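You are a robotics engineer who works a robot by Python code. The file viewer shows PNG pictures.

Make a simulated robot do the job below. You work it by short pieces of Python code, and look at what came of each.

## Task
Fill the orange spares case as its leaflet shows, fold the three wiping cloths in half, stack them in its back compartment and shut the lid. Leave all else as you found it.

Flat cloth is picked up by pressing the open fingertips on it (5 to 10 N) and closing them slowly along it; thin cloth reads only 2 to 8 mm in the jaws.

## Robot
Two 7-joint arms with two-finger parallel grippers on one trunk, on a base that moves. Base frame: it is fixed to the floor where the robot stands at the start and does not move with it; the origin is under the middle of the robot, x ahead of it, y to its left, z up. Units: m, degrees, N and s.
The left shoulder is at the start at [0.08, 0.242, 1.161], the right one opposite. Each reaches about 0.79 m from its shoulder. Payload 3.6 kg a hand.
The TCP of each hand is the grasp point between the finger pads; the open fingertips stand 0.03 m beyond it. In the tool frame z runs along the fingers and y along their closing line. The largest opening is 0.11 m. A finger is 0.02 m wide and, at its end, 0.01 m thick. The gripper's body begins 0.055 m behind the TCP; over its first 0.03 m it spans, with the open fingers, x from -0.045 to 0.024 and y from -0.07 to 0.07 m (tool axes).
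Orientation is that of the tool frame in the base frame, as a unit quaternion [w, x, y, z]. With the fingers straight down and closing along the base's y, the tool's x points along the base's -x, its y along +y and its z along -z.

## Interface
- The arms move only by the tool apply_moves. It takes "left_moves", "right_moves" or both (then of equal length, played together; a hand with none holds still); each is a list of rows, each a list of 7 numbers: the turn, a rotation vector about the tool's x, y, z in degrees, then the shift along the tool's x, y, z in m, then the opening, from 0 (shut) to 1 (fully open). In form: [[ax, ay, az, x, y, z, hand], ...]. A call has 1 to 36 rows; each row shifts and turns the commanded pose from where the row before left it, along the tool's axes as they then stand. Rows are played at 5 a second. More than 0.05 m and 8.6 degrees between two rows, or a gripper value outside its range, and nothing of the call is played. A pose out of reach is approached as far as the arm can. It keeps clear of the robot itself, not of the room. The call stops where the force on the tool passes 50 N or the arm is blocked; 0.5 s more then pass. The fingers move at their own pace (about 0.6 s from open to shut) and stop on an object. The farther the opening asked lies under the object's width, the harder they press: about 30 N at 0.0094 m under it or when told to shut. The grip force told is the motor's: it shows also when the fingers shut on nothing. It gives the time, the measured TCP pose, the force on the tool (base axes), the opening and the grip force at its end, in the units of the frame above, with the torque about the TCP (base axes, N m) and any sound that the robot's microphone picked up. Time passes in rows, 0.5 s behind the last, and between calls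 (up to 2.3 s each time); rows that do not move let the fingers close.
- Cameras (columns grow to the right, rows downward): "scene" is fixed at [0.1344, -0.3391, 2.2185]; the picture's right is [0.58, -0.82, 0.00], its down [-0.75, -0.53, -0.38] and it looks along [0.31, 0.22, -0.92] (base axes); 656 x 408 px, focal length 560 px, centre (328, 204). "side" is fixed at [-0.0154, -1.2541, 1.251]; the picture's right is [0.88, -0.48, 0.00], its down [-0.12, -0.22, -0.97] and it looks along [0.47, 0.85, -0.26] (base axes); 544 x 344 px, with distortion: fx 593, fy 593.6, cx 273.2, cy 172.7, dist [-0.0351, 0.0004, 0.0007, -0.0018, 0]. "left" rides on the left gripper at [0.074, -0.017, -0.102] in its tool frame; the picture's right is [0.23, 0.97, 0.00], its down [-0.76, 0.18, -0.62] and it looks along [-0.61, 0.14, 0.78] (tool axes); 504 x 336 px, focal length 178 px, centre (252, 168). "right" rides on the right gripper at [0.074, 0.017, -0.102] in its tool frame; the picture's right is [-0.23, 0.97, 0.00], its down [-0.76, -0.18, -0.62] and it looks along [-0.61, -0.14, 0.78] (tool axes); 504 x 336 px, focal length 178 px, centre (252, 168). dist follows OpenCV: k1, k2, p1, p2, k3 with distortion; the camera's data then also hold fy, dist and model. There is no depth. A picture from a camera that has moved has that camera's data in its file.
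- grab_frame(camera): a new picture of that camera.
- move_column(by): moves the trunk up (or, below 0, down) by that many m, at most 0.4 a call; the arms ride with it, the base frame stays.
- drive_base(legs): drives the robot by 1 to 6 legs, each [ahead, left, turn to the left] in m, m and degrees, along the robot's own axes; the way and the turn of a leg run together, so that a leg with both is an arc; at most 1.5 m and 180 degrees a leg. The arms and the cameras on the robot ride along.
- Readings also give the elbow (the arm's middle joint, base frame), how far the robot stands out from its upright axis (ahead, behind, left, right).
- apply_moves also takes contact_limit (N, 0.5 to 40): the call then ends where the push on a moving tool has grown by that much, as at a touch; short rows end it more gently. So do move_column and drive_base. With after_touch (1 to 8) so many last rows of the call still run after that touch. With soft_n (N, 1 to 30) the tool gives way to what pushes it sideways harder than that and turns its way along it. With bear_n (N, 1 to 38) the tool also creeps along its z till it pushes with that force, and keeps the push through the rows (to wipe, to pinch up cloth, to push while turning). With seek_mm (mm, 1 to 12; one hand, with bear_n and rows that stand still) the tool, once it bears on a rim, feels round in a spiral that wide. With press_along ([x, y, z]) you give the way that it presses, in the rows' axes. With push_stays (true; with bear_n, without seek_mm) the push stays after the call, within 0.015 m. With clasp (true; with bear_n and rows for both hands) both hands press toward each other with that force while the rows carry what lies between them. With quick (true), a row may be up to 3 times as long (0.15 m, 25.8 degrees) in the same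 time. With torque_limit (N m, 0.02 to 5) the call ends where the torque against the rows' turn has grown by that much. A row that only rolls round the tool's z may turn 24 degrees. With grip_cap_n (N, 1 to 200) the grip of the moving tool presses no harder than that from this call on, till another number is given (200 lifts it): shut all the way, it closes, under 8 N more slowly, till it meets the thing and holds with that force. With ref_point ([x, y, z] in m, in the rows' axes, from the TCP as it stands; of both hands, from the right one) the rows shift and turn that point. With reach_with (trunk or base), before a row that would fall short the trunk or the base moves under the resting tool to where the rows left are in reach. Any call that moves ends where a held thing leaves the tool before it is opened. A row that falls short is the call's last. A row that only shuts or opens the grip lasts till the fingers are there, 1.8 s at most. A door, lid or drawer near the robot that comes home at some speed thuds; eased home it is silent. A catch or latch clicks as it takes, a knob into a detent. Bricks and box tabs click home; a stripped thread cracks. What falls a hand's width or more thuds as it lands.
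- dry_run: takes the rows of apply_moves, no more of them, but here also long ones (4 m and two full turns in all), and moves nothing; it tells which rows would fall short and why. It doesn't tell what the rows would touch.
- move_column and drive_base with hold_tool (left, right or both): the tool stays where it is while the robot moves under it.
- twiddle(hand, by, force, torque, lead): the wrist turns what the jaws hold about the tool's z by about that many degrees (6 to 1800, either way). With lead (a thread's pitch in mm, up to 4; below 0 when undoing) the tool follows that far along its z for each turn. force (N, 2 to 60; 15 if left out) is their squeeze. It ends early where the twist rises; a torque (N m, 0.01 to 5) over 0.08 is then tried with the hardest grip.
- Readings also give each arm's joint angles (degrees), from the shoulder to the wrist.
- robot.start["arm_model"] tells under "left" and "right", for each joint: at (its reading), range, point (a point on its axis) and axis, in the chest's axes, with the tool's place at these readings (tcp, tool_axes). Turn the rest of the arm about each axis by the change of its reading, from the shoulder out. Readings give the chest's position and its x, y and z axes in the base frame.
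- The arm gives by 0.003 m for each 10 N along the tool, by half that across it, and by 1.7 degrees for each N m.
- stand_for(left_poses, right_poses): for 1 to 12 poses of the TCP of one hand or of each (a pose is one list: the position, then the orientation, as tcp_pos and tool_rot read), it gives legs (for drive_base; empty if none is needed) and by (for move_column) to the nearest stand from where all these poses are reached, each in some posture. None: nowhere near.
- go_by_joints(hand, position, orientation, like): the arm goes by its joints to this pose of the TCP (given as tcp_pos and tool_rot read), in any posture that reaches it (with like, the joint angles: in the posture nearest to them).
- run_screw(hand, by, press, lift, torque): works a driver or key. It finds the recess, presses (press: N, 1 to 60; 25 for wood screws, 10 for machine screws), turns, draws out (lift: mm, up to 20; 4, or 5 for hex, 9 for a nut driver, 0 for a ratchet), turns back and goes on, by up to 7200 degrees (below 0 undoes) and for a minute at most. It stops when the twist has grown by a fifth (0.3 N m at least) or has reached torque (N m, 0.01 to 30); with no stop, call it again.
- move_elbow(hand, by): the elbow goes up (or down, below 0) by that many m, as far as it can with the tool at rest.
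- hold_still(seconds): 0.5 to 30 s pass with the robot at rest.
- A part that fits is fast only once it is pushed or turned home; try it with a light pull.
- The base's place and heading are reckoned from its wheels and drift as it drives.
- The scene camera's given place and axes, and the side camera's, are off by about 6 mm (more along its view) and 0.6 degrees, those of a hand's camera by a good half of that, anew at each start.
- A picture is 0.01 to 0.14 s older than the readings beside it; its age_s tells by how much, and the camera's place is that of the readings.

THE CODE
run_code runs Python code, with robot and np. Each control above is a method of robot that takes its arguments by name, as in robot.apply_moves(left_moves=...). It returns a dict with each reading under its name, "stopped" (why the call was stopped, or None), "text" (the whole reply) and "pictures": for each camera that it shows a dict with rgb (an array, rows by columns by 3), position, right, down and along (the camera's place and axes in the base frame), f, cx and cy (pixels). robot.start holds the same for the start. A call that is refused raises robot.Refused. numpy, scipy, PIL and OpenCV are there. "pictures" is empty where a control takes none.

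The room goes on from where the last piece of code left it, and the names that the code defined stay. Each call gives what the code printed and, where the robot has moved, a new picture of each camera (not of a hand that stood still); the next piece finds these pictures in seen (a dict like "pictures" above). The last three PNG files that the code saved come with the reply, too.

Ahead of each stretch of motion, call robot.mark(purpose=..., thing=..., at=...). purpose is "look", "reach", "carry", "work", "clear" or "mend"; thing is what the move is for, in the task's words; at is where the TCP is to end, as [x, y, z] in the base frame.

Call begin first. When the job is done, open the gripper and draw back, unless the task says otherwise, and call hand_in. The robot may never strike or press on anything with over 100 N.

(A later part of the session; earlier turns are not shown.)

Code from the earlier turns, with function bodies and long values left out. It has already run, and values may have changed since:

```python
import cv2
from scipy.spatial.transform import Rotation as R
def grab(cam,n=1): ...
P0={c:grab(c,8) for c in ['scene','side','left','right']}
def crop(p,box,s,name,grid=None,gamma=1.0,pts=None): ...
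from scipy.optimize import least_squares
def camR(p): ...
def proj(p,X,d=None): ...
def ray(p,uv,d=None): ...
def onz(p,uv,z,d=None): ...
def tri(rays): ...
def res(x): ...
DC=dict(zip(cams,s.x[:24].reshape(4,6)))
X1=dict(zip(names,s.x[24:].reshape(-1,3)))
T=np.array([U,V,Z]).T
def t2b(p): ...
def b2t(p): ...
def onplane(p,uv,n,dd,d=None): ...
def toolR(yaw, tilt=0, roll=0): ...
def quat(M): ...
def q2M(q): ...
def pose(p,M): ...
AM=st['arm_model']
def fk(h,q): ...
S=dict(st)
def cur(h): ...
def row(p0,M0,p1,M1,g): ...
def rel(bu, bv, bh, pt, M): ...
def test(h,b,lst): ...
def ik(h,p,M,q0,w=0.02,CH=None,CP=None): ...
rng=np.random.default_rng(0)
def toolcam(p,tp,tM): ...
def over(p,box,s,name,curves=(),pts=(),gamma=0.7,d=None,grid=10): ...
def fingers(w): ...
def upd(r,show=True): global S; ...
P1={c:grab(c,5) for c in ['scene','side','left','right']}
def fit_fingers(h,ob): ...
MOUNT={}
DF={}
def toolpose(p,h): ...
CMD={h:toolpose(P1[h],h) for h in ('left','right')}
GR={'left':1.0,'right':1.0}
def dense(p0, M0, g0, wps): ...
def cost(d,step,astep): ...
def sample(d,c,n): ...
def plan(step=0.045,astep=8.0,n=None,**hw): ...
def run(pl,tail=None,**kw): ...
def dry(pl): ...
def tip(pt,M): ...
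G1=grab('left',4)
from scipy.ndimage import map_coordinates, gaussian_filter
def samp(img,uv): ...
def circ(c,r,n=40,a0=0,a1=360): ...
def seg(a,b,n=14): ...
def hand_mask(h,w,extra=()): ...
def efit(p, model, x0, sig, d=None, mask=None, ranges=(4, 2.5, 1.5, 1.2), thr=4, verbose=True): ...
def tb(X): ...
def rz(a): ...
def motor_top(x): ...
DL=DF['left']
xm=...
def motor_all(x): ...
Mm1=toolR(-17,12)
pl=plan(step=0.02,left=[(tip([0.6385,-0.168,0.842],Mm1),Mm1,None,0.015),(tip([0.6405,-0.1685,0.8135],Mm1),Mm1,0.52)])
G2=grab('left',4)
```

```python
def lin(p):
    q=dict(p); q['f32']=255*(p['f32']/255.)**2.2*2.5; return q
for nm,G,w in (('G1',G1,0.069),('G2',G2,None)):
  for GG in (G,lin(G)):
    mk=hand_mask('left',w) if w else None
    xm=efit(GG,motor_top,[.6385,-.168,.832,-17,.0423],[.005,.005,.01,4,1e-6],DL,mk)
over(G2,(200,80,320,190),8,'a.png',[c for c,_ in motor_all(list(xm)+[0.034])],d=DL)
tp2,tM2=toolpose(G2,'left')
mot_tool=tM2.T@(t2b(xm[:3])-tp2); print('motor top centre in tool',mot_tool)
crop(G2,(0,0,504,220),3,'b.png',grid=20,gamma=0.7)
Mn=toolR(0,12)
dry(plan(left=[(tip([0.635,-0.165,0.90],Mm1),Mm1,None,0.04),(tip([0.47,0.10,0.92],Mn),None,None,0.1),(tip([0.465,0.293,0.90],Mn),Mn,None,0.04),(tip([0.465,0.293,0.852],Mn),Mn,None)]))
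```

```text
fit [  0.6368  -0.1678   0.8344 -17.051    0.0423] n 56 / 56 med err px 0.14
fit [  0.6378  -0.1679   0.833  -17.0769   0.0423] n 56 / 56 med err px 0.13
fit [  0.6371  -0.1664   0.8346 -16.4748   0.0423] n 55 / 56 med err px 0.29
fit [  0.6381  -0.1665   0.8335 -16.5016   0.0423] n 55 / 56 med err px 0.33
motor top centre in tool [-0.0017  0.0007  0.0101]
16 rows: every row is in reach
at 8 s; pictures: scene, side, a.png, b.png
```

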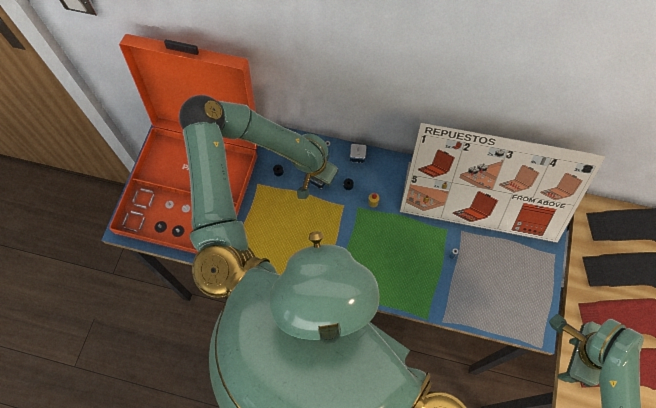

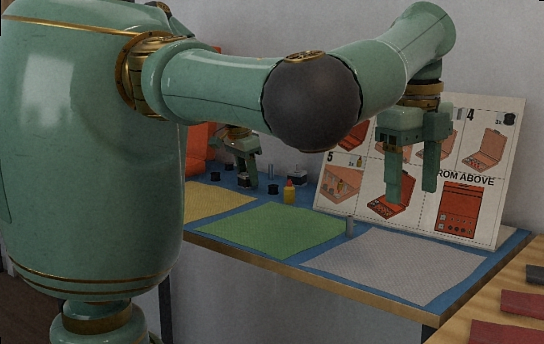

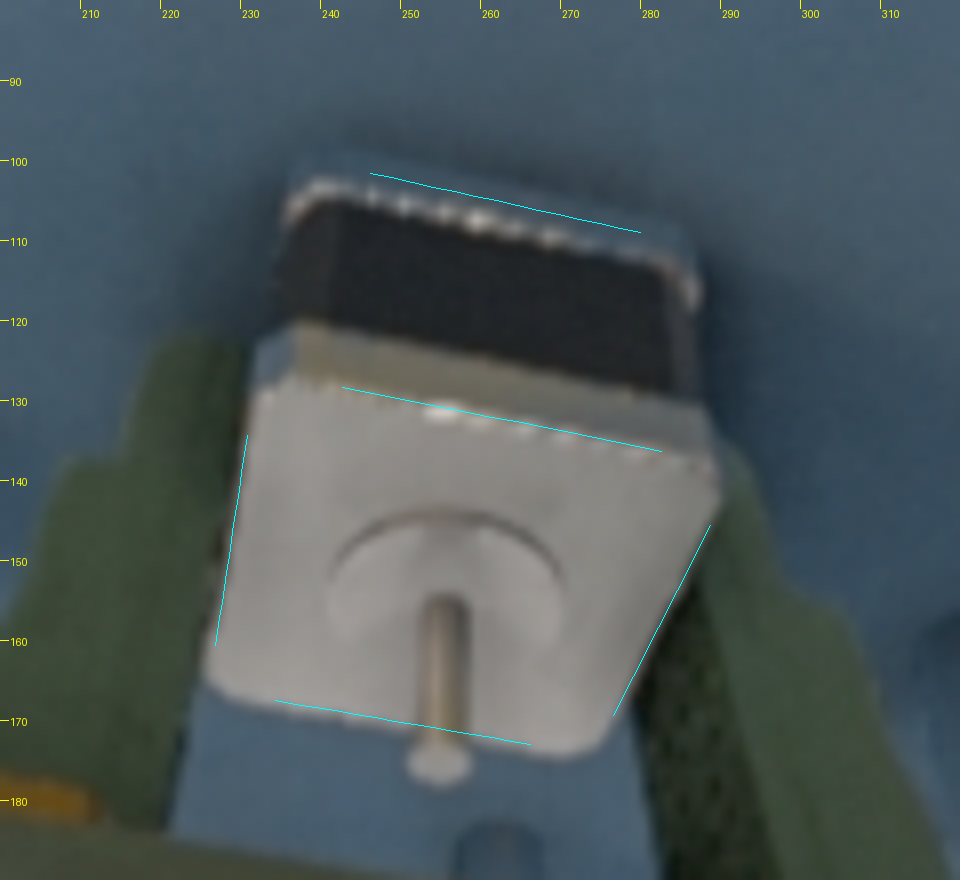

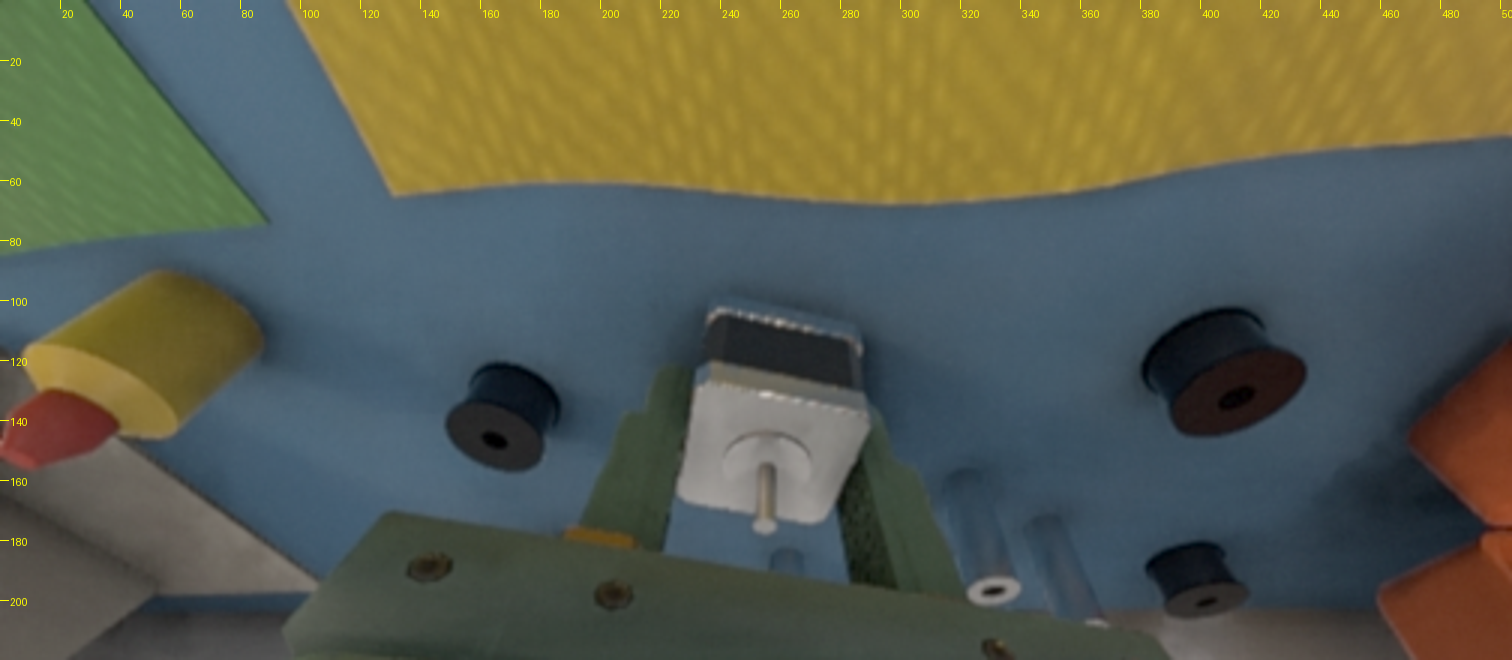

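```python
robot.mark(purpose='carry',thing='first motor to the back nest',at=list(tip([0.466,0.290,0.82],Mn)))
pl=plan(left=[(tip([0.638,-0.167,0.885],Mm1),Mm1,None,0.035),(tip([0.49,0.08,0.90],Mn),None,None,0.12),(tip([0.465,0.29,0.89],Mn),Mn,None,0.035),(tip([0.465,0.29,0.856],Mn),Mn,None)])
r=run(pl)
print(S['left_joint angles'],b2t(S['left_elbow']))
G3=grab('left',5)
crop(G3,(0,0,400,215),3.8,'a.png',grid=20,gamma=0.8)
```

```text
stopped: None | left t=[0.4576 0.2912 0.8872] F=[0.4, 0.1, -3.0] w=0.0418 gf=29.7 | right t=[ 0.2677 -0.8046  1.0198] F=[0.2, 0.1, -0.2] w=0.0686 gf=0.1
left reached minus aimed [-1.14    1.1566  1.8556] [-0.1434 -0.0633  0.0149]
["left joints allow a turn about the tool's z of: [200.0, -150.0]"]
[-23.9, 33.9, 77.5, 101.9, 104.5, -137.2, 25.3] [0.1972 0.1453 0.9561]
at 12 s; pictures: scene, left, side, a.png
```

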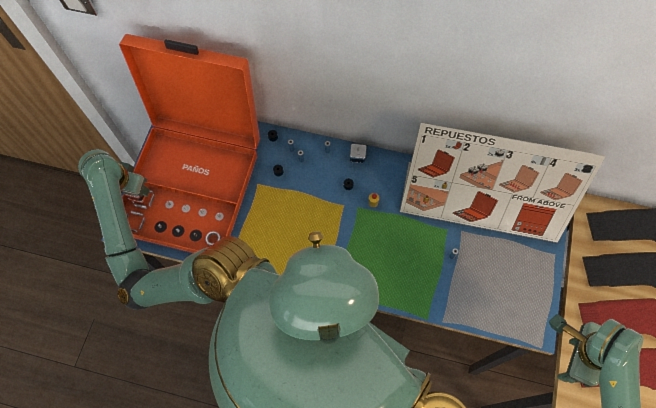

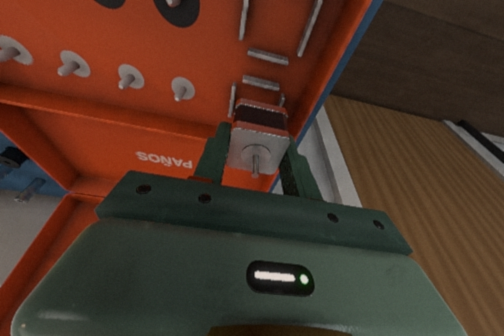

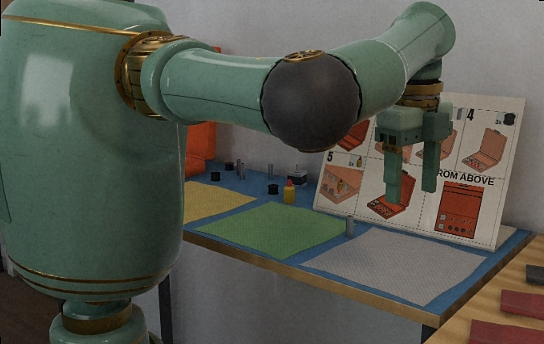

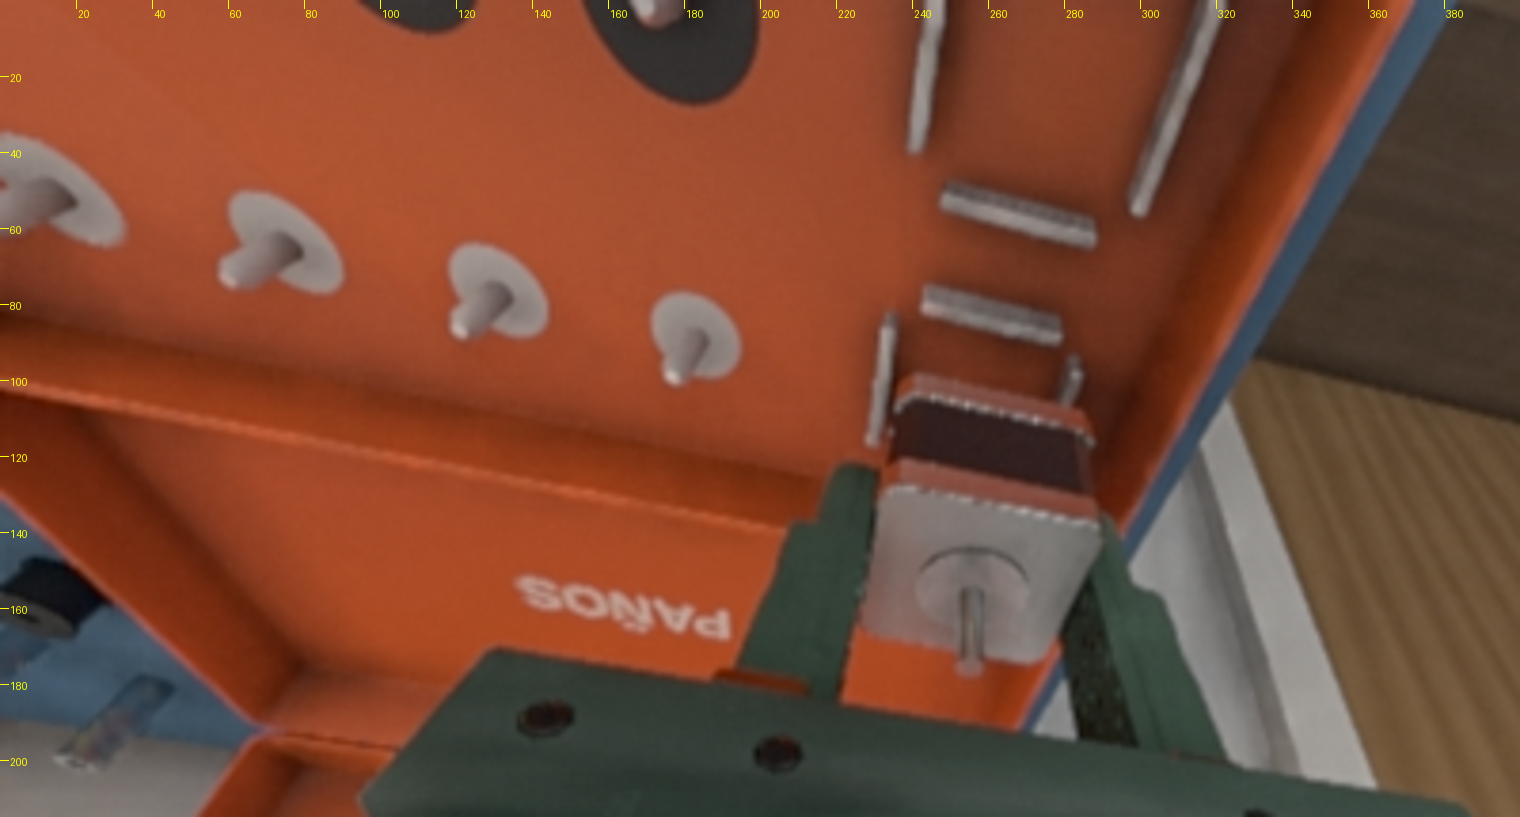

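```python
# case model: origin at first spacer pin, on the floor
CM=dict(pd=0.0482,rd=0.0115,ub=-0.0675,vb=-0.0002,pb=0.0501,rb=0.0165)
def cpose(x):  # u,v,z,yaw,rollx,rolly
    return np.array(x[:3]),R.from_euler('zxy',x[3:6],degrees=True).as_matrix()
def seats(cm=None):
    cm=cm or CM
    s={'d%d'%(k+1):np.array([0,-k*cm['pd'],0]) for k in range(4)}
    s.update({'b%d'%(k+1):np.array([cm['ub'],cm['vb']-k*cm['pb'],0]) for k in range(3)})
    return s
def case_curves(x,cm=None,use=None):
    cm=cm or CM; o,Rc=cpose(x); out=[]
    for n,c in seats(cm).items():
        if use is None or n in use: out.append((tb(circ(c,cm['rd'] if n[0]=='d' else cm['rb'],48)@Rc.T+o),1 if n[0]=='d' else 0))
    return out
def pinmask(p,x,d,base=None,h=0.02,r=0.004,cm=None):
    m=np.zeros(p['rgb'].shape[:2],np.uint8) if base is None else base.copy(); o,Rc=cpose(x)
    for n,c in seats(cm).items():
        X=tb(np.r_[circ(c,r),circ(c+[0,0,h],r*0.7)]@Rc.T+o); q=proj(p,X,d)
        if np.abs(q).max()<2000:
            mm=np.zeros_like(m); cv2.fillConvexPoly(mm,cv2.convexHull(np.round(q-.5).astype(np.int32)),1); m|=cv2.dilate(mm,np.ones((5,5),np.uint8))
    return m
keys=list(CM)
def full(x): return case_curves(x[:6],dict(zip(keys,x[6:])))
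CP_={}
for nm,p,d,x0,mk in (('P0l',P0['left'],DC['left'],[.4582,.22,.8021,0,0,0],hand_mask('left',.11)),('P0r',P0['right'],DC['right'],[.4582,.22,.8021,0,0,0],hand_mask('right',.11))):
    x=efit(p,full,x0+[CM[k] for k in keys],[.005,.005,.005,2,.7,.7,1e-6,.002,.002,.002,.002,.002],d,pinmask(p,x0,d,mk)); CP_[nm]=x
print([b2t(onz(G3,uv,0.802,DL)) for uv in [(183,88),(131,76.3),(75,63.7)]])
crop(G3,(215,0,335,125),10,'a.png',grid=10,gamma=0.8)
crop(P0['left'],(230,0,330,125),10,'b.png',grid=10,gamma=0.8)
```

```text
fit [ 0.459   0.2196  0.801   0.2072 -0.0309 -0.1877  0.0482  0.0114 -0.0673 -0.0001  0.0502  0.0168] n 289 / 336 med err px 0.05
fit [ 0.4586  0.2198  0.8022  0.1785 -0.0025 -0.0669  0.0482  0.0114 -0.0671  0.0001  0.0502  0.0166] n 230 / 336 med err px 0.05
[array([0.4657, 0.2148, 0.802 ]), array([0.4661, 0.1662, 0.802 ]), array([0.4666, 0.1175, 0.802 ])]
at 12 s; pictures: a.png, b.png
```

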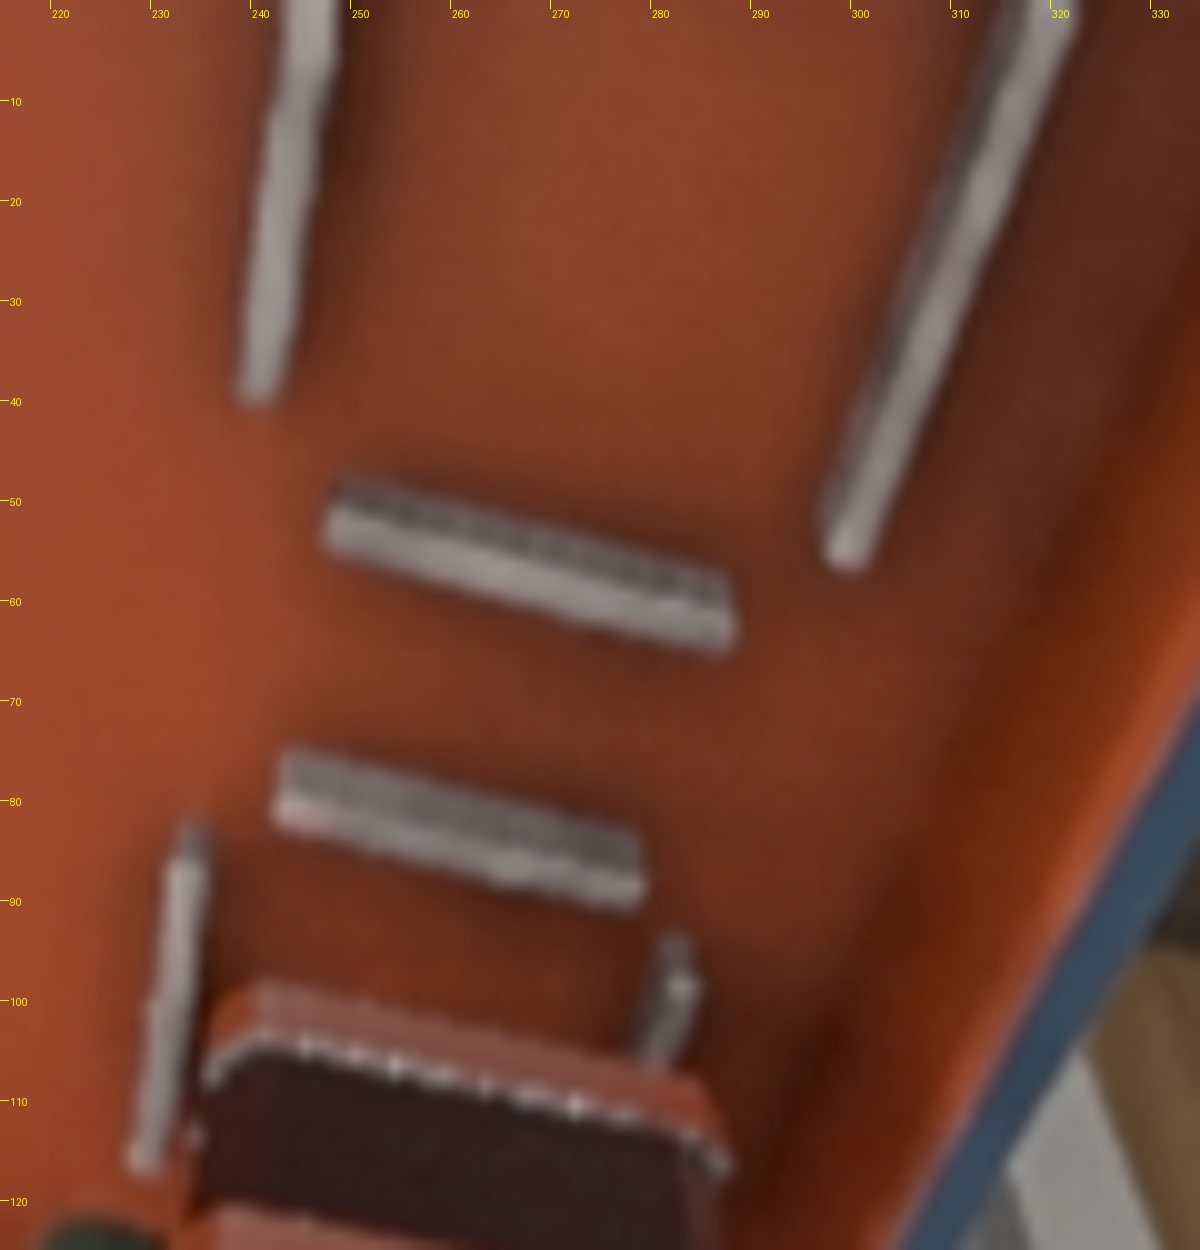

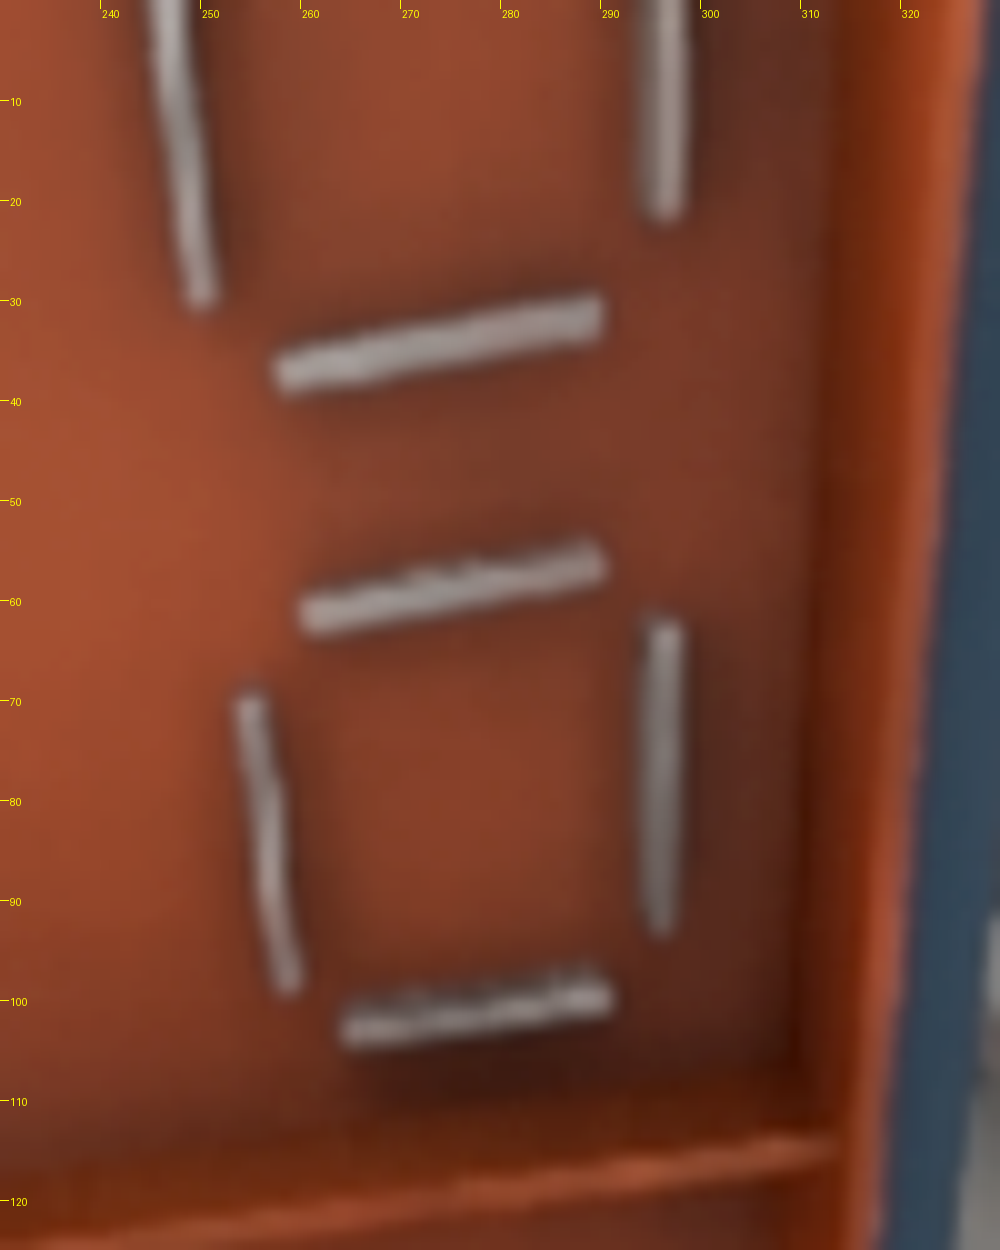

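```python
CM.update(pd=0.0482,rd=0.0114,ub=-0.0672,vb=0.0,pb=0.0502,rb=0.0167)
def case_fit(p,x0,w,extra=(),d=None,h='left',use=None,verbose=True,nests=(),m2=None):
    d=DF[h] if d is None else d
    mk=hand_mask(h,w,extra)
    if m2 is not None: mk|=m2
    def mod(x):
        cs=case_curves(x,use=use)
        for k in nests: cs+=nest_curves(p,d,x,NM,k)
        return cs
    return efit(p,mod,x0,[.005,.005,.005,2,.5,.5],d,pinmask(p,x0,d,mk),verbose=verbose)
xG3=case_fit(G3,[.4657,.2148,.802,.5,0,0],0.042); 
def box_sil(lo,hi,cam,n=8):
    lo=np.array(lo);hi=np.array(hi); vis=lambda a,s:(cam[a]>hi[a]) if s else (cam[a]<lo[a]); out=[]
    for a in range(3):
        b,c=[k for k in range(3) if k!=a]
        for sb in (0,1):
            for sc in (0,1):
                if vis(b,sb)!=vis(c,sc): out.append((a,b,c,sb,sc))
    return out
NM=dict(u1=-0.0025,u2=-0.0718,v=0.0728,hi=0.022,t=0.003,L=0.017,h=0.011)
def nest_boxes(nm,k):
    c=np.array([nm['u%d'%k],nm['v'],0]); a,b,L,h=nm['hi'],nm['hi']+nm['t'],nm['L'],nm['h']
    return [(c+[a,-L,0],c+[b,L,h]),(c+[-b,-L,0],c+[-a,L,h]),(c+[-L,a,0],c+[L,b,h]),(c+[-L,-b,0],c+[L,-a,h])]
SILC={}
def nest_curves(p,d,x,nm,k):
    o,Rc=cpose(x); key=(tuple(np.round(p['position'],5)),k)
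    if key not in SILC:
        cam=Rc.T@(b2t(ray(p,(0,0),d)[0])-o); SILC[key]=[box_sil(lo,hi,cam) for lo,hi in nest_boxes(nm,k)]
    out=[]
    for (lo,hi),sil in zip(nest_boxes(nm,k),SILC[key]):
        for a,b,c,sb,sc in sil:
            if a==2: continue
            A=np.zeros(3);A[b]=hi[b] if sb else lo[b];A[c]=hi[c] if sc else lo[c];B=A.copy()
            l=hi[a]-lo[a]
            A[a]=lo[a]+l*(0.08 if l>0.01 else 0.35);B[a]=hi[a]-l*(0.08 if l>0.01 else 0.35)
            # brighter inside: orient so that the wall lies on the left
            mid=(lo+hi)/2; pts=tb(seg(A,B,10 if l>0.01 else 2)@Rc.T+o); q=proj(p,np.r_[pts[[0,-1]],[tb(mid@Rc.T+o)]],d)
            t=q[1]-q[0]; out.append((pts,1 if (q[2]-q[0])@np.array([t[1],-t[0]])>0 else -1))
    return out
def held_motor_pts(): 
    Mt=toolR(0,12); return np.array([mot_tool+Mt.T@t2b([a,b,c]) for a in(-.022,.022) for b in(-.022,.022) for c in(0.001,-.040)])
nk=list(NM)
for nm,p,d,x,mk in (('G3',G3,DL,xG3,hand_mask('left',.042,[held_motor_pts()])),('P0l',P0['left'],DC['left'],CP_['P0l'][:6],None)):
    mod=lambda y:nest_curves(p,d,x,dict(zip(nk,y)),1)+nest_curves(p,d,x,dict(zip(nk,y)),2)
    y=efit(p,mod,[NM[k] for k in nk],[.002,.002,.002,.001,.001,.002,.003],d,mk,ranges=(2,1.5,1.2,1.0))
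    over(p,(215,0,335,125),7,nm+'.png',[c for c,_ in mod(y)],d=d)
```

```text
fit [ 0.4662  0.2152  0.8025  0.215  -0.2536 -0.2639] n 182 / 336 med err px 0.07
fit [-0.0019 -0.0727  0.0734  0.0227  0.0029  0.017   0.0094] n 103 / 192 med err px 0.09
fit [-0.0001 -0.0728  0.0739  0.0231  0.0033  0.0175  0.0019] n 146 / 192 med err px 0.12
at 12 s; pictures: G3.png, P0l.png
```

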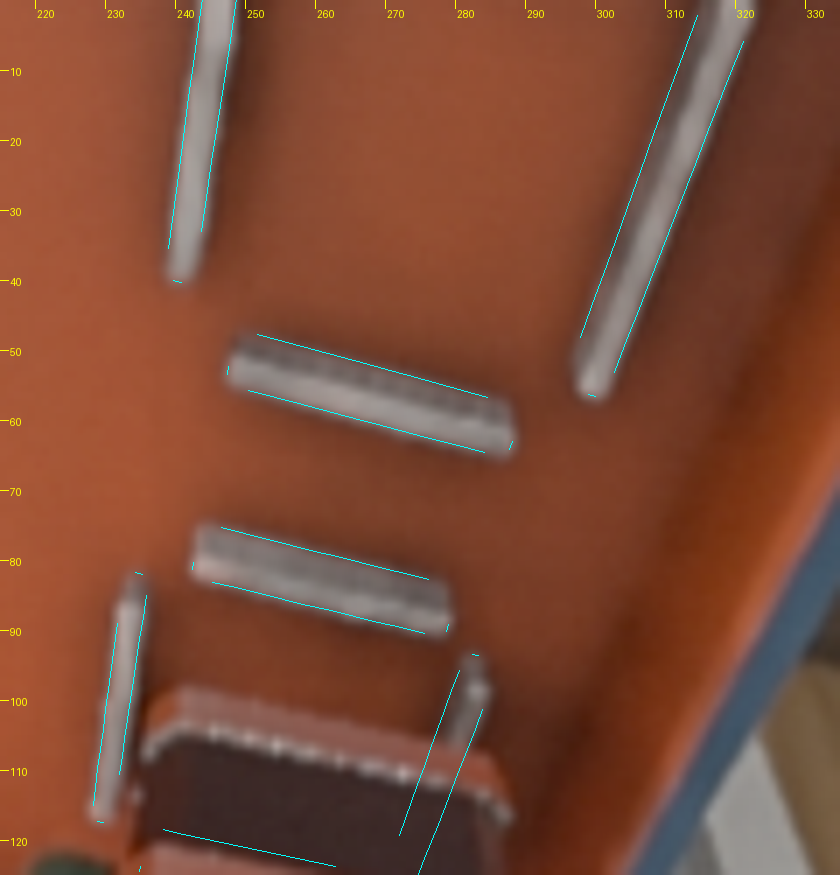

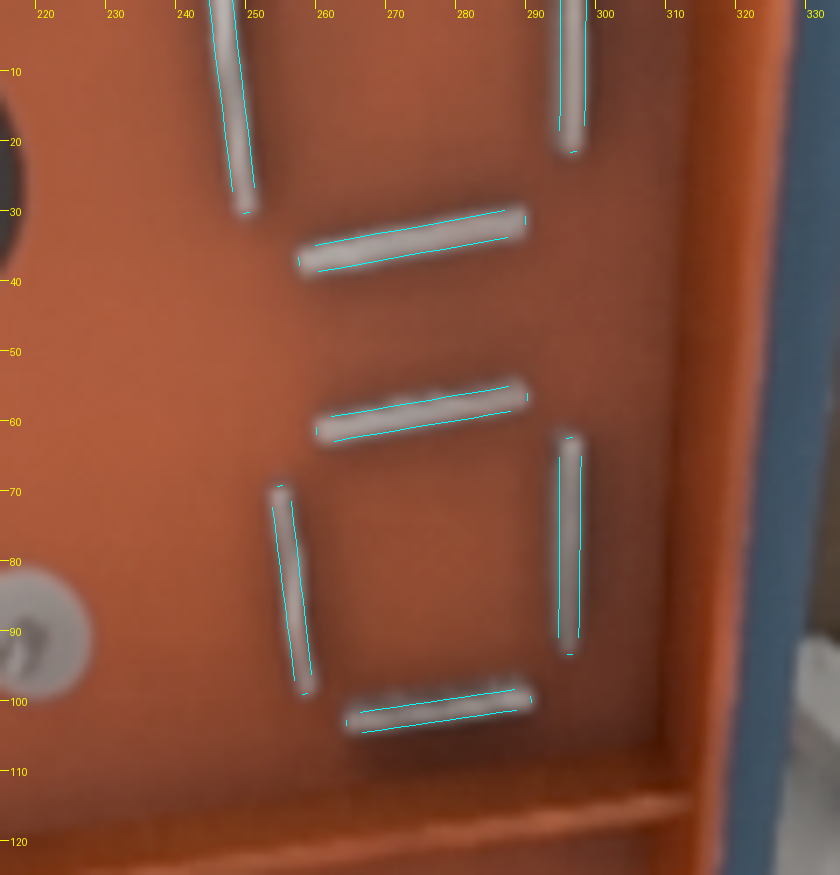

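```python
NM.update(u1=-0.0019,u2=-0.0726,v=0.0733,hi=0.0227,t=0.0029,L=0.017,h=0.0094)
def cpt(x,q): o,Rc=cpose(x); return o+Rc@np.array(q)
tp,tM=toolpose(G3,'left'); m_now=b2t(tp+tM@mot_tool)
xm=efit(lin(G3),motor_top,list(m_now)+[0.3,.0423],[.003,.003,.0005,2,1e-6],DL)
n1=cpt(xG3,[NM['u1'],NM['v'],0]); print(m_now,n1)
dlt=n1-0.5*(m_now+xm[:3]); dlt[2]=0; print(dlt)
assert np.linalg.norm(dlt)<0.008
CMD['left']=(tp,tM)
zdown=(0.8025-0.796)+toolpose(G2,'left')[0][2]
p1=tp+t2b(dlt); pa=p1.copy(); pa[2]=zdown+0.020; pb=p1.copy(); pb[2]=zdown-0.004
r=run(plan(step=0.006,left=[(pa,tM,None,0.004),(pb,tM,None)]),contact_limit=6)
print(zdown,CMD['left'][0][2])
G4=grab('left',3)
crop(G4,(170,50,340,200),7,'a.png',grid=10,gamma=0.7)
```

```text
fit [0.4622 0.2918 0.8762 0.7325 0.0423] n 54 / 56 med err px 0.38
[0.4617 0.2917 0.8766] [0.464  0.2885 0.8021]
[ 0.0021 -0.0033  0.    ]
stopped: None | left t=[0.4602 0.2874 0.8488] F=[0.4, 0.6, 1.8] w=0.0418 gf=29.3 | right t=[ 0.2675 -0.8051  1.0195] F=[0.2, 0.1, -0.1] w=0.0686 gf=0.0
left reached minus aimed [ 0.1437 -0.3471  3.195 ] [0.2282 0.0342 0.0259]
["left joints allow a turn about the tool's z of: [190.0, -150.0]"]
0.8496050464093579 0.8456050464093579
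at 14 s; pictures: scene, left, side, a.png
```

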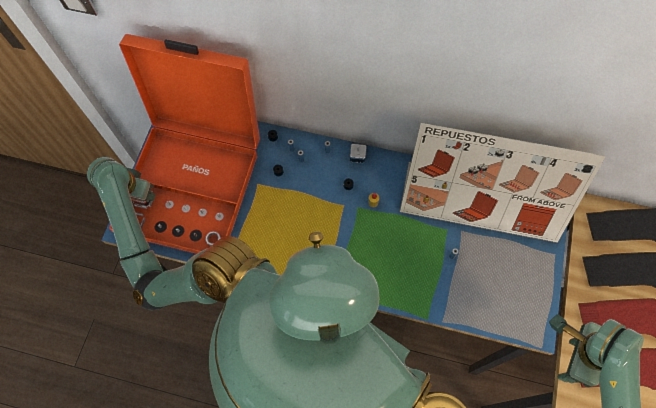

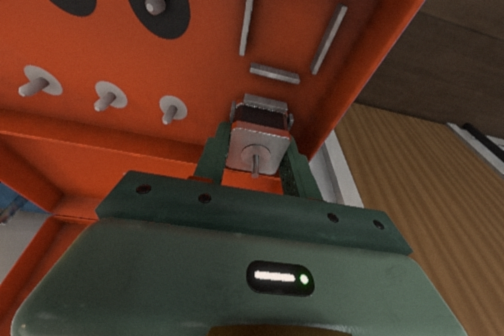

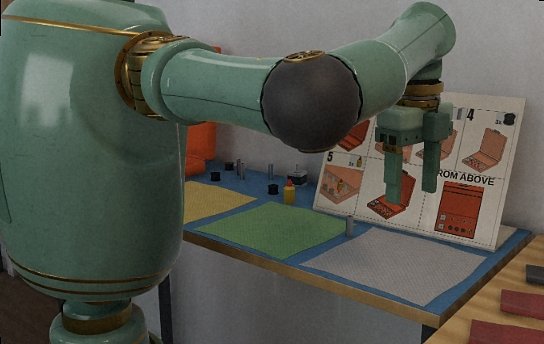

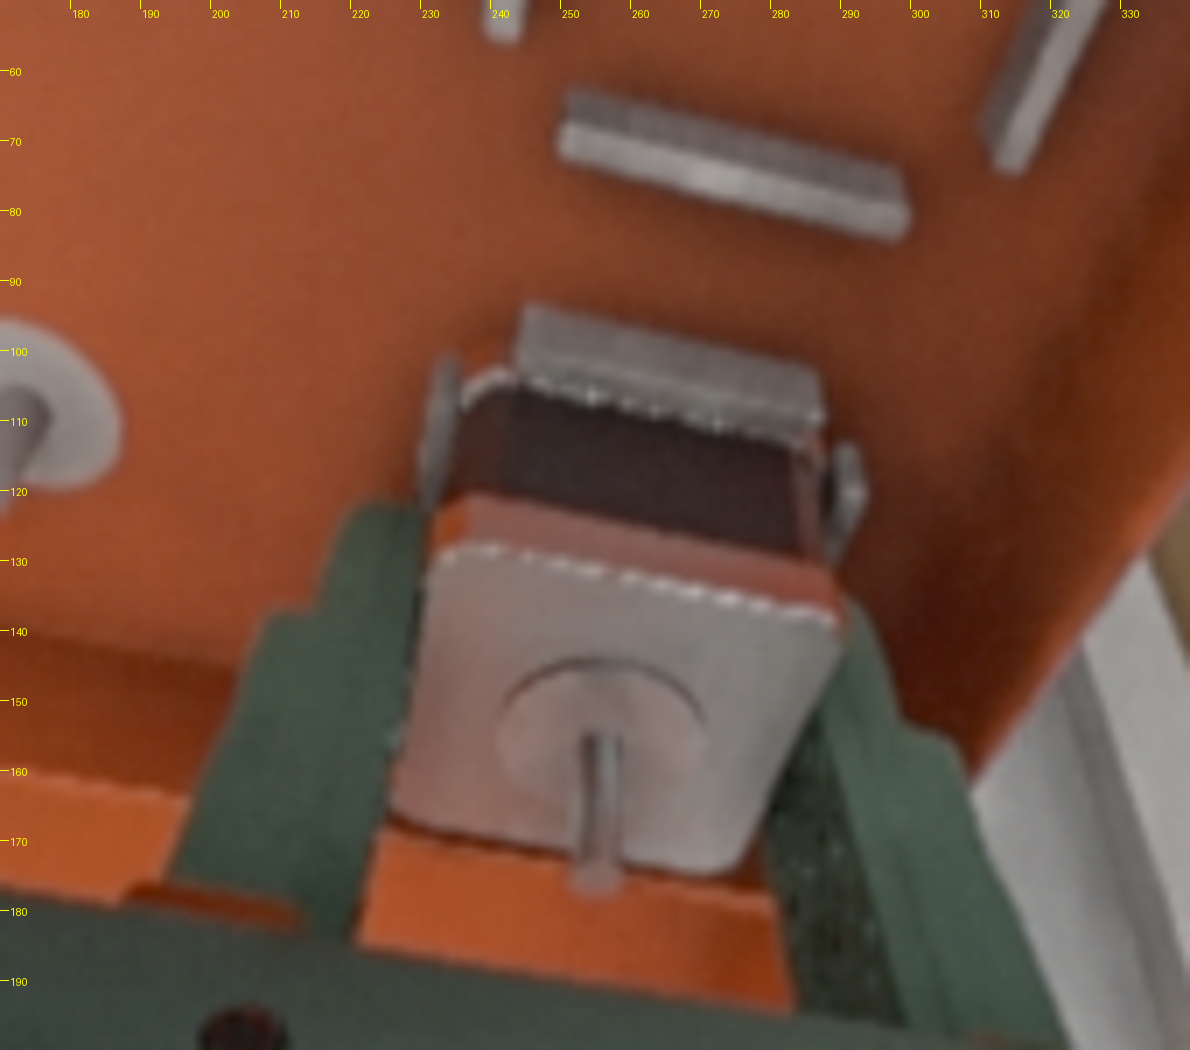

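```python
xG4=case_fit(G4,xG3,0.042,extra=[held_motor_pts()],nests=(2,))
tp,tM=toolpose(G4,'left'); print('motor top',b2t(tp+tM@mot_tool),'nest',cpt(xG4,[NM['u1'],NM['v'],0]))
_run=run
def run(pl,tail=None,**kw):
    r=_run(pl,tail,**kw)
    for h in pl[1]:
        CMD[h]=toolpose(r['pictures'][h],h) if h in r['pictures'] else cur(h)
    return r
CMD['left']=(tp,tM)
def tipnow(h='left'): p,M=CMD[h]; return b2t(p+0.03*M[:,2])
def pre(pl,gs,h=None):
    # rows that only work the fingers, ahead of a planned path
    out,ends=pl
    return {k:[[0,0,0,0,0,0,(g if h in(None,k[:-6]) else v[0][6])] for g in gs]+v for k,v in out.items()},ends
Mm2=toolR(9,12); t0=tipnow(); GR['left']=0.48
pl=pre(plan(left=[(tip([t0[0],t0[1],0.895],tM),tM,0.48,0.03),(tip([0.53,0.02,0.91],Mn),None,None,0.12),(tip([0.733,-0.254,0.895],Mm2),Mm2,0.62,0.03),(tip([0.736,-0.255,0.86],Mm2),Mm2,0.62)]),[0.48])
if dry(pl):
    robot.mark(purpose='reach',thing='second motor',at=list(tip([0.739,-0.255,0.8135],Mm2)))
    r=run(pl); print(S['left_joint angles'],b2t(S['left_elbow']))
    G5=grab('left',4)
    xm=efit(lin(G5),motor_top,[.7374,-.255,.833,9,.0423],[.005,.005,.01,4,1e-6],DL,hand_mask('left',0.069),ranges=(6,4,2.5,1.5,1.2))
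    over(G5,(170,50,340,200),7,'a.png',[c for c,_ in motor_top(xm)],d=DL)
```

```text
fit [ 0.4659  0.2155  0.8027  0.2016 -0.3843 -0.2104] n 221 / 432 med err px 0.12
motor top [0.4647 0.2883 0.8383] nest [0.4637 0.2888 0.8022]
19 rows: every row is in reach
stopped: None | left t=[ 0.7269 -0.2554  0.8895] F=[0.3, -0.2, 0.1] w=0.0679 gf=0.1 | right t=[ 0.2679 -0.8049  1.0195] F=[-0.1, -0.1, -0.2] w=0.0686 gf=0.1
left reached minus aimed [-2.9563  0.5894  0.1556] [-0.1132 -0.1605 -0.0106]
["left joints allow a turn about the tool's z of: [0.0, 0.0]"]
[-66.3, 146.8, 50.9, 85.2, 111.1, -67.9, 99.4] [ 0.5527 -0.0416  1.21  ]
fit [ 0.7365 -0.2514  0.8327  7.8949  0.0423] n 56 / 56 med err px 0.15
at 19 s; pictures: scene, left, side, a.png
```

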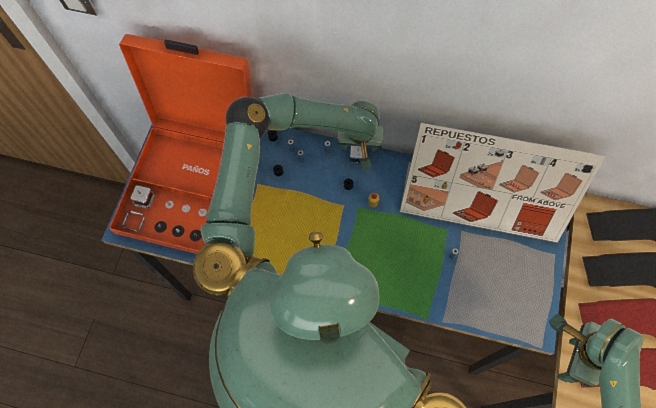

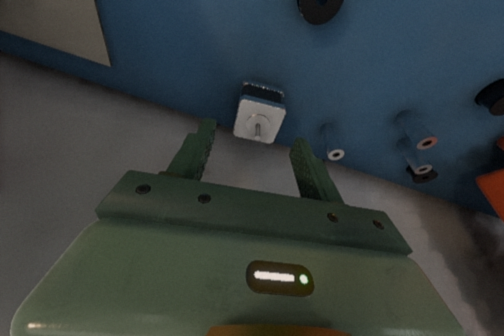

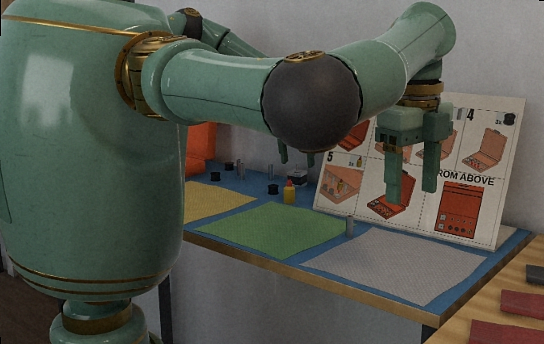

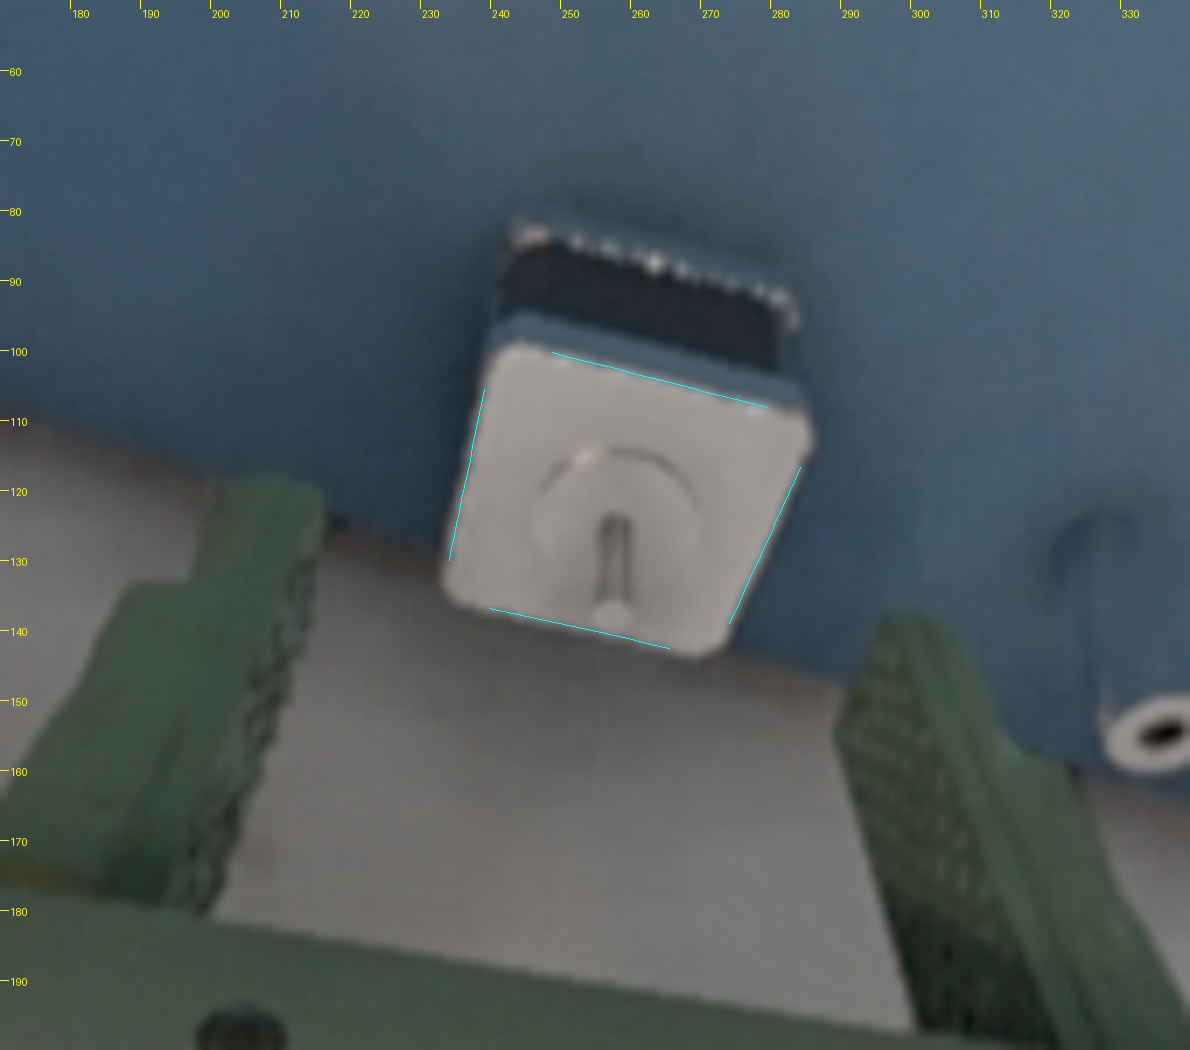

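```python
Mm2=toolR(7.9,12)
f=np.array([np.cos(np.radians(7.9)),np.sin(np.radians(7.9)),0]); l=np.array([-f[1],f[0],0])
g=np.array([0.7365,-0.2514,0.8135])+0.002*f+0.0*l
pl=plan(step=0.02,left=[(tip(g+[-0.001,0,0.028],Mm2),Mm2,None,0.015),(tip(g,Mm2),Mm2,0.52)])
dry(pl)
for n,pt,M in [('s4',(.513,-.565,.86),toolR(-45,12)),('s4',(.513,-.565,.86),toolR(-45,30)),('bottle',(.611,-.329,.86),toolR(-45,12))]:
    print(n); dry(plan(left=[(tip([0.6,-0.2,0.92],Mm2),None,None),(tip(pt,M),M,None)]))
    for k in range(10):
        q,e,el=ik('left',tip(pt,M),M,rng.uniform(*np.array(AM['left']['range']).T))
        if e<0.05: print(q.round(0),round(e,3),b2t(el))
```

```text
3 rows: left hand would fall short: row 1, 2, 3 (row 1: joint 1, 2 at its end (1 is at the shoulder); short by 0.019 m and 1.0 degrees; another posture of the arm reaches the last pose; with reach_with the robot looks for a place from which the rows are in reach)
s4
13 rows: left hand would fall short: row 7, 8, 9, 10, 11, 12, 13 (row 7: joint 1, 2 at its end (1 is at the shoulder); short by 0.019 m and 2.0 degrees; another posture of the arm reaches the last pose; with reach_with the robot looks for a place from which the rows are in reach)
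[ 123.  -22. -140.   75.  -65.   46. -141.] 0.0 [ 0.4496 -0.3065  1.2533]
[  49.  -23.  -38.   75.   58. -138.   75.] 0.0 [ 0.3804 -0.2865  0.9605]
[ 61. -12. -56.  75. 164. 129. 172.] 0.0 [ 0.4424 -0.2592  0.988 ]
[  55.  -17.  -47.   75.   68. -135.   81.] 0.0 [ 0.4123 -0.2716  0.9703]
[  49.  -23.  -38.   75.   58. -138.   75.] 0.0 [ 0.3804 -0.2865  0.9605]
s4
13 rows: left hand would fall short: row 7, 8, 9, 10, 11, 12, 13 (row 7: joint 1, 2 at its end (1 is at the shoulder); short by 0.008 m and 1.0 degrees; another posture of the arm reaches the last pose; with reach_with the robot looks for a place from which the rows are in reach)
[ 129.  -23. -143.   93.   85.  -31.  112.] 0.0 [ 0.4354 -0.3076  1.2776]
[ 32. -23. -37.  93. 128. 117. 155.] 0.0 [ 0.3177 -0.262   0.9116]
[  32.  -23.  -37.   93.   27. -117.   54.] 0.0 [ 0.3178 -0.262   0.9116]
[ 129.  -23. -143.   93. -111.   31.  -83.] 0.0 [ 0.4353 -0.3076  1.2777]
bottle
9 rows: every row is in reach
[ -66.  147.   55.  108. -113.   62. -145.] 0.0 [ 0.5525 -0.044   1.2142]
[ 81.  40. -82. 107.  97. -98.  73.] 0.0 [ 0.5397 -0.0099  1.0808]
[  96.   39. -101.  107.   98.  -82.   71.] 0.0 [ 0.5511 -0.0157  1.1392]
at 19 s; pictures: scene, side
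```

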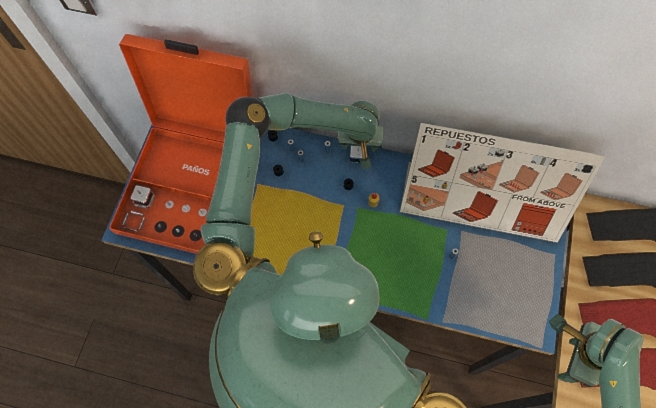

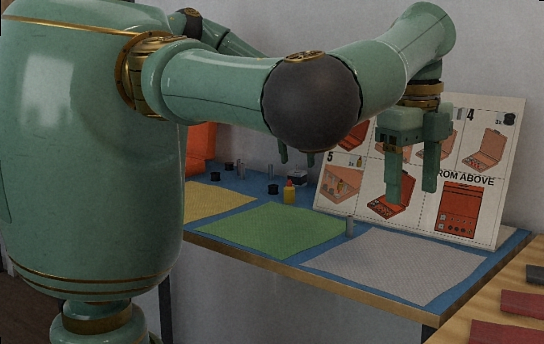

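```python
for tl in (18,22,26,30):
    Mm2=toolR(7.9,tl); g=np.array([0.7365,-0.2514,0.8145])+0.010*np.tan(np.radians(tl))*f
    pl=plan(step=0.02,astep=5,left=[(tip(g+[-0.001,0,0.028],Mm2),Mm2,None,0.015),(tip(g,Mm2),Mm2,0.52)])
    print(tl); dry(pl)
```

```text
18
3 rows: left hand would fall short: row 1, 2, 3 (row 1: joint 1, 2 at its end (1 is at the shoulder); short by 0.017 m and 5.0 degrees; another posture of the arm reaches the last pose; with reach_with the robot looks for a place from which the rows are in reach)
22
4 rows: left hand would fall short: row 1, 3, 4 (row 1: joint 1, 2 at its end (1 is at the shoulder); short by 0.011 m and 5.0 degrees; another posture of the arm reaches the last pose; with reach_with the robot looks for a place from which the rows are in reach)
26
6 rows: left hand would fall short: row 3, 4, 5 (row 3: joint 1, 2 at its end (1 is at the shoulder); short by 0.008 m and 5.0 degrees; another posture of the arm reaches the last pose; with reach_with the robot looks for a place from which the rows are in reach)
30
7 rows: left hand would fall short: row 3, 5, 6 (row 3: joint 1, 2 at its end (1 is at the shoulder); short by 0.004 m and 2.0 degrees; another posture of the arm reaches the last pose; with reach_with the robot looks for a place from which the rows are in reach)
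at 19 s; pictures: scene, side
```

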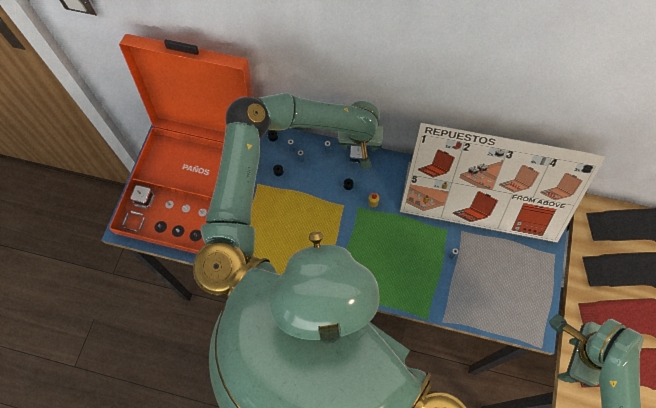

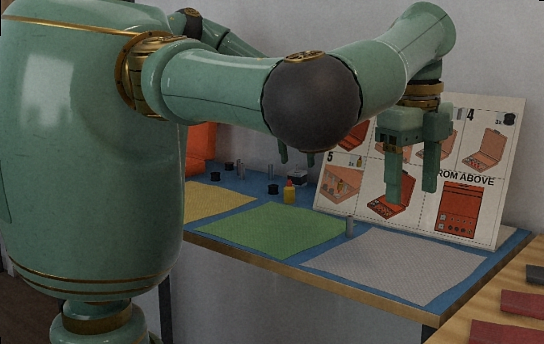

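```python
r=upd(robot.move_column(by=-0.045,contact_limit=8))
print(r['text'])
G6=grab('left',3)
CMD['left']=toolpose(G6,'left'); CMD['right']=cur('right')
print(tipnow())
xm=efit(lin(G6),motor_top,[.7365,-.2514,.833,8,.0423],[.005,.005,.01,4,1e-6],DL,hand_mask('left',0.069),ranges=(6,4,2.5,1.5,1.2))
over(G6,(170,50,340,200),7,'a.png',[c for c,_ in motor_top(xm)],d=DL)
```

```text
stopped: None | left t=[ 0.7283 -0.2567  0.8442] F=[0.4, 0.2, -0.1] w=0.0679 gf=0.0 | right t=[ 0.2681 -0.8049  0.9749] F=[-0.1, -0.1, -0.2] w=0.0686 gf=0.1
clock: 22.6
left_tcp_pos: [0.7718, 0.0254, 0.8442]
left_tool_rot: [0.103, -0.259, 0.96, 0.028]
left_force: [0.4, 0.2, -0.1]
left_wrist_torque: [-0.01, 0.05, 0.01]
left_grip_width: 0.0679
left_grasp_force: 0.0
left_joint angles: [-61.0, 146.3, 47.7, 89.5, 110.2, -65.7, 101.6]
left_elbow: [0.543, 0.1651, 1.175]
right_tcp_pos: [0.5422, -0.6525, 0.9749]
right_tool_rot: [0.001, 0.641, 0.768, -0.002]
right_force: [-0.1, -0.1, -0.2]
right_wrist_torque: [0.01, 0.0, 0.01]
right_grip_width: 0.0686
right_grasp_force: 0.1
right_joint angles: [59.7, 95.2, -39.2, 126.8, -121.2, 116.2, -105.4]
right_elbow: [0.2869, -0.787, 1.139]
trunk travel left (down, up): [-0.233, 0.53]
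robot x, y, heading: [0.1815, -0.2321, 0.2]
stands out: [0.63, 0.31, 0.48, 0.62]
chest position: [0.2586, -0.2328, 1.1196]
chest axes: [[0.9767, 0.0024, -0.2145], [-0.0025, 1.0, 0.0001], [0.2145, 0.0004, 0.9767]]
[ 0.7348 -0.2553  0.8137]
fit [ 0.7357 -0.2513  0.8342  7.101   0.0423] n 51 / 56 med err px 0.17
at 23 s; pictures: scene, right, left, side, a.png
```

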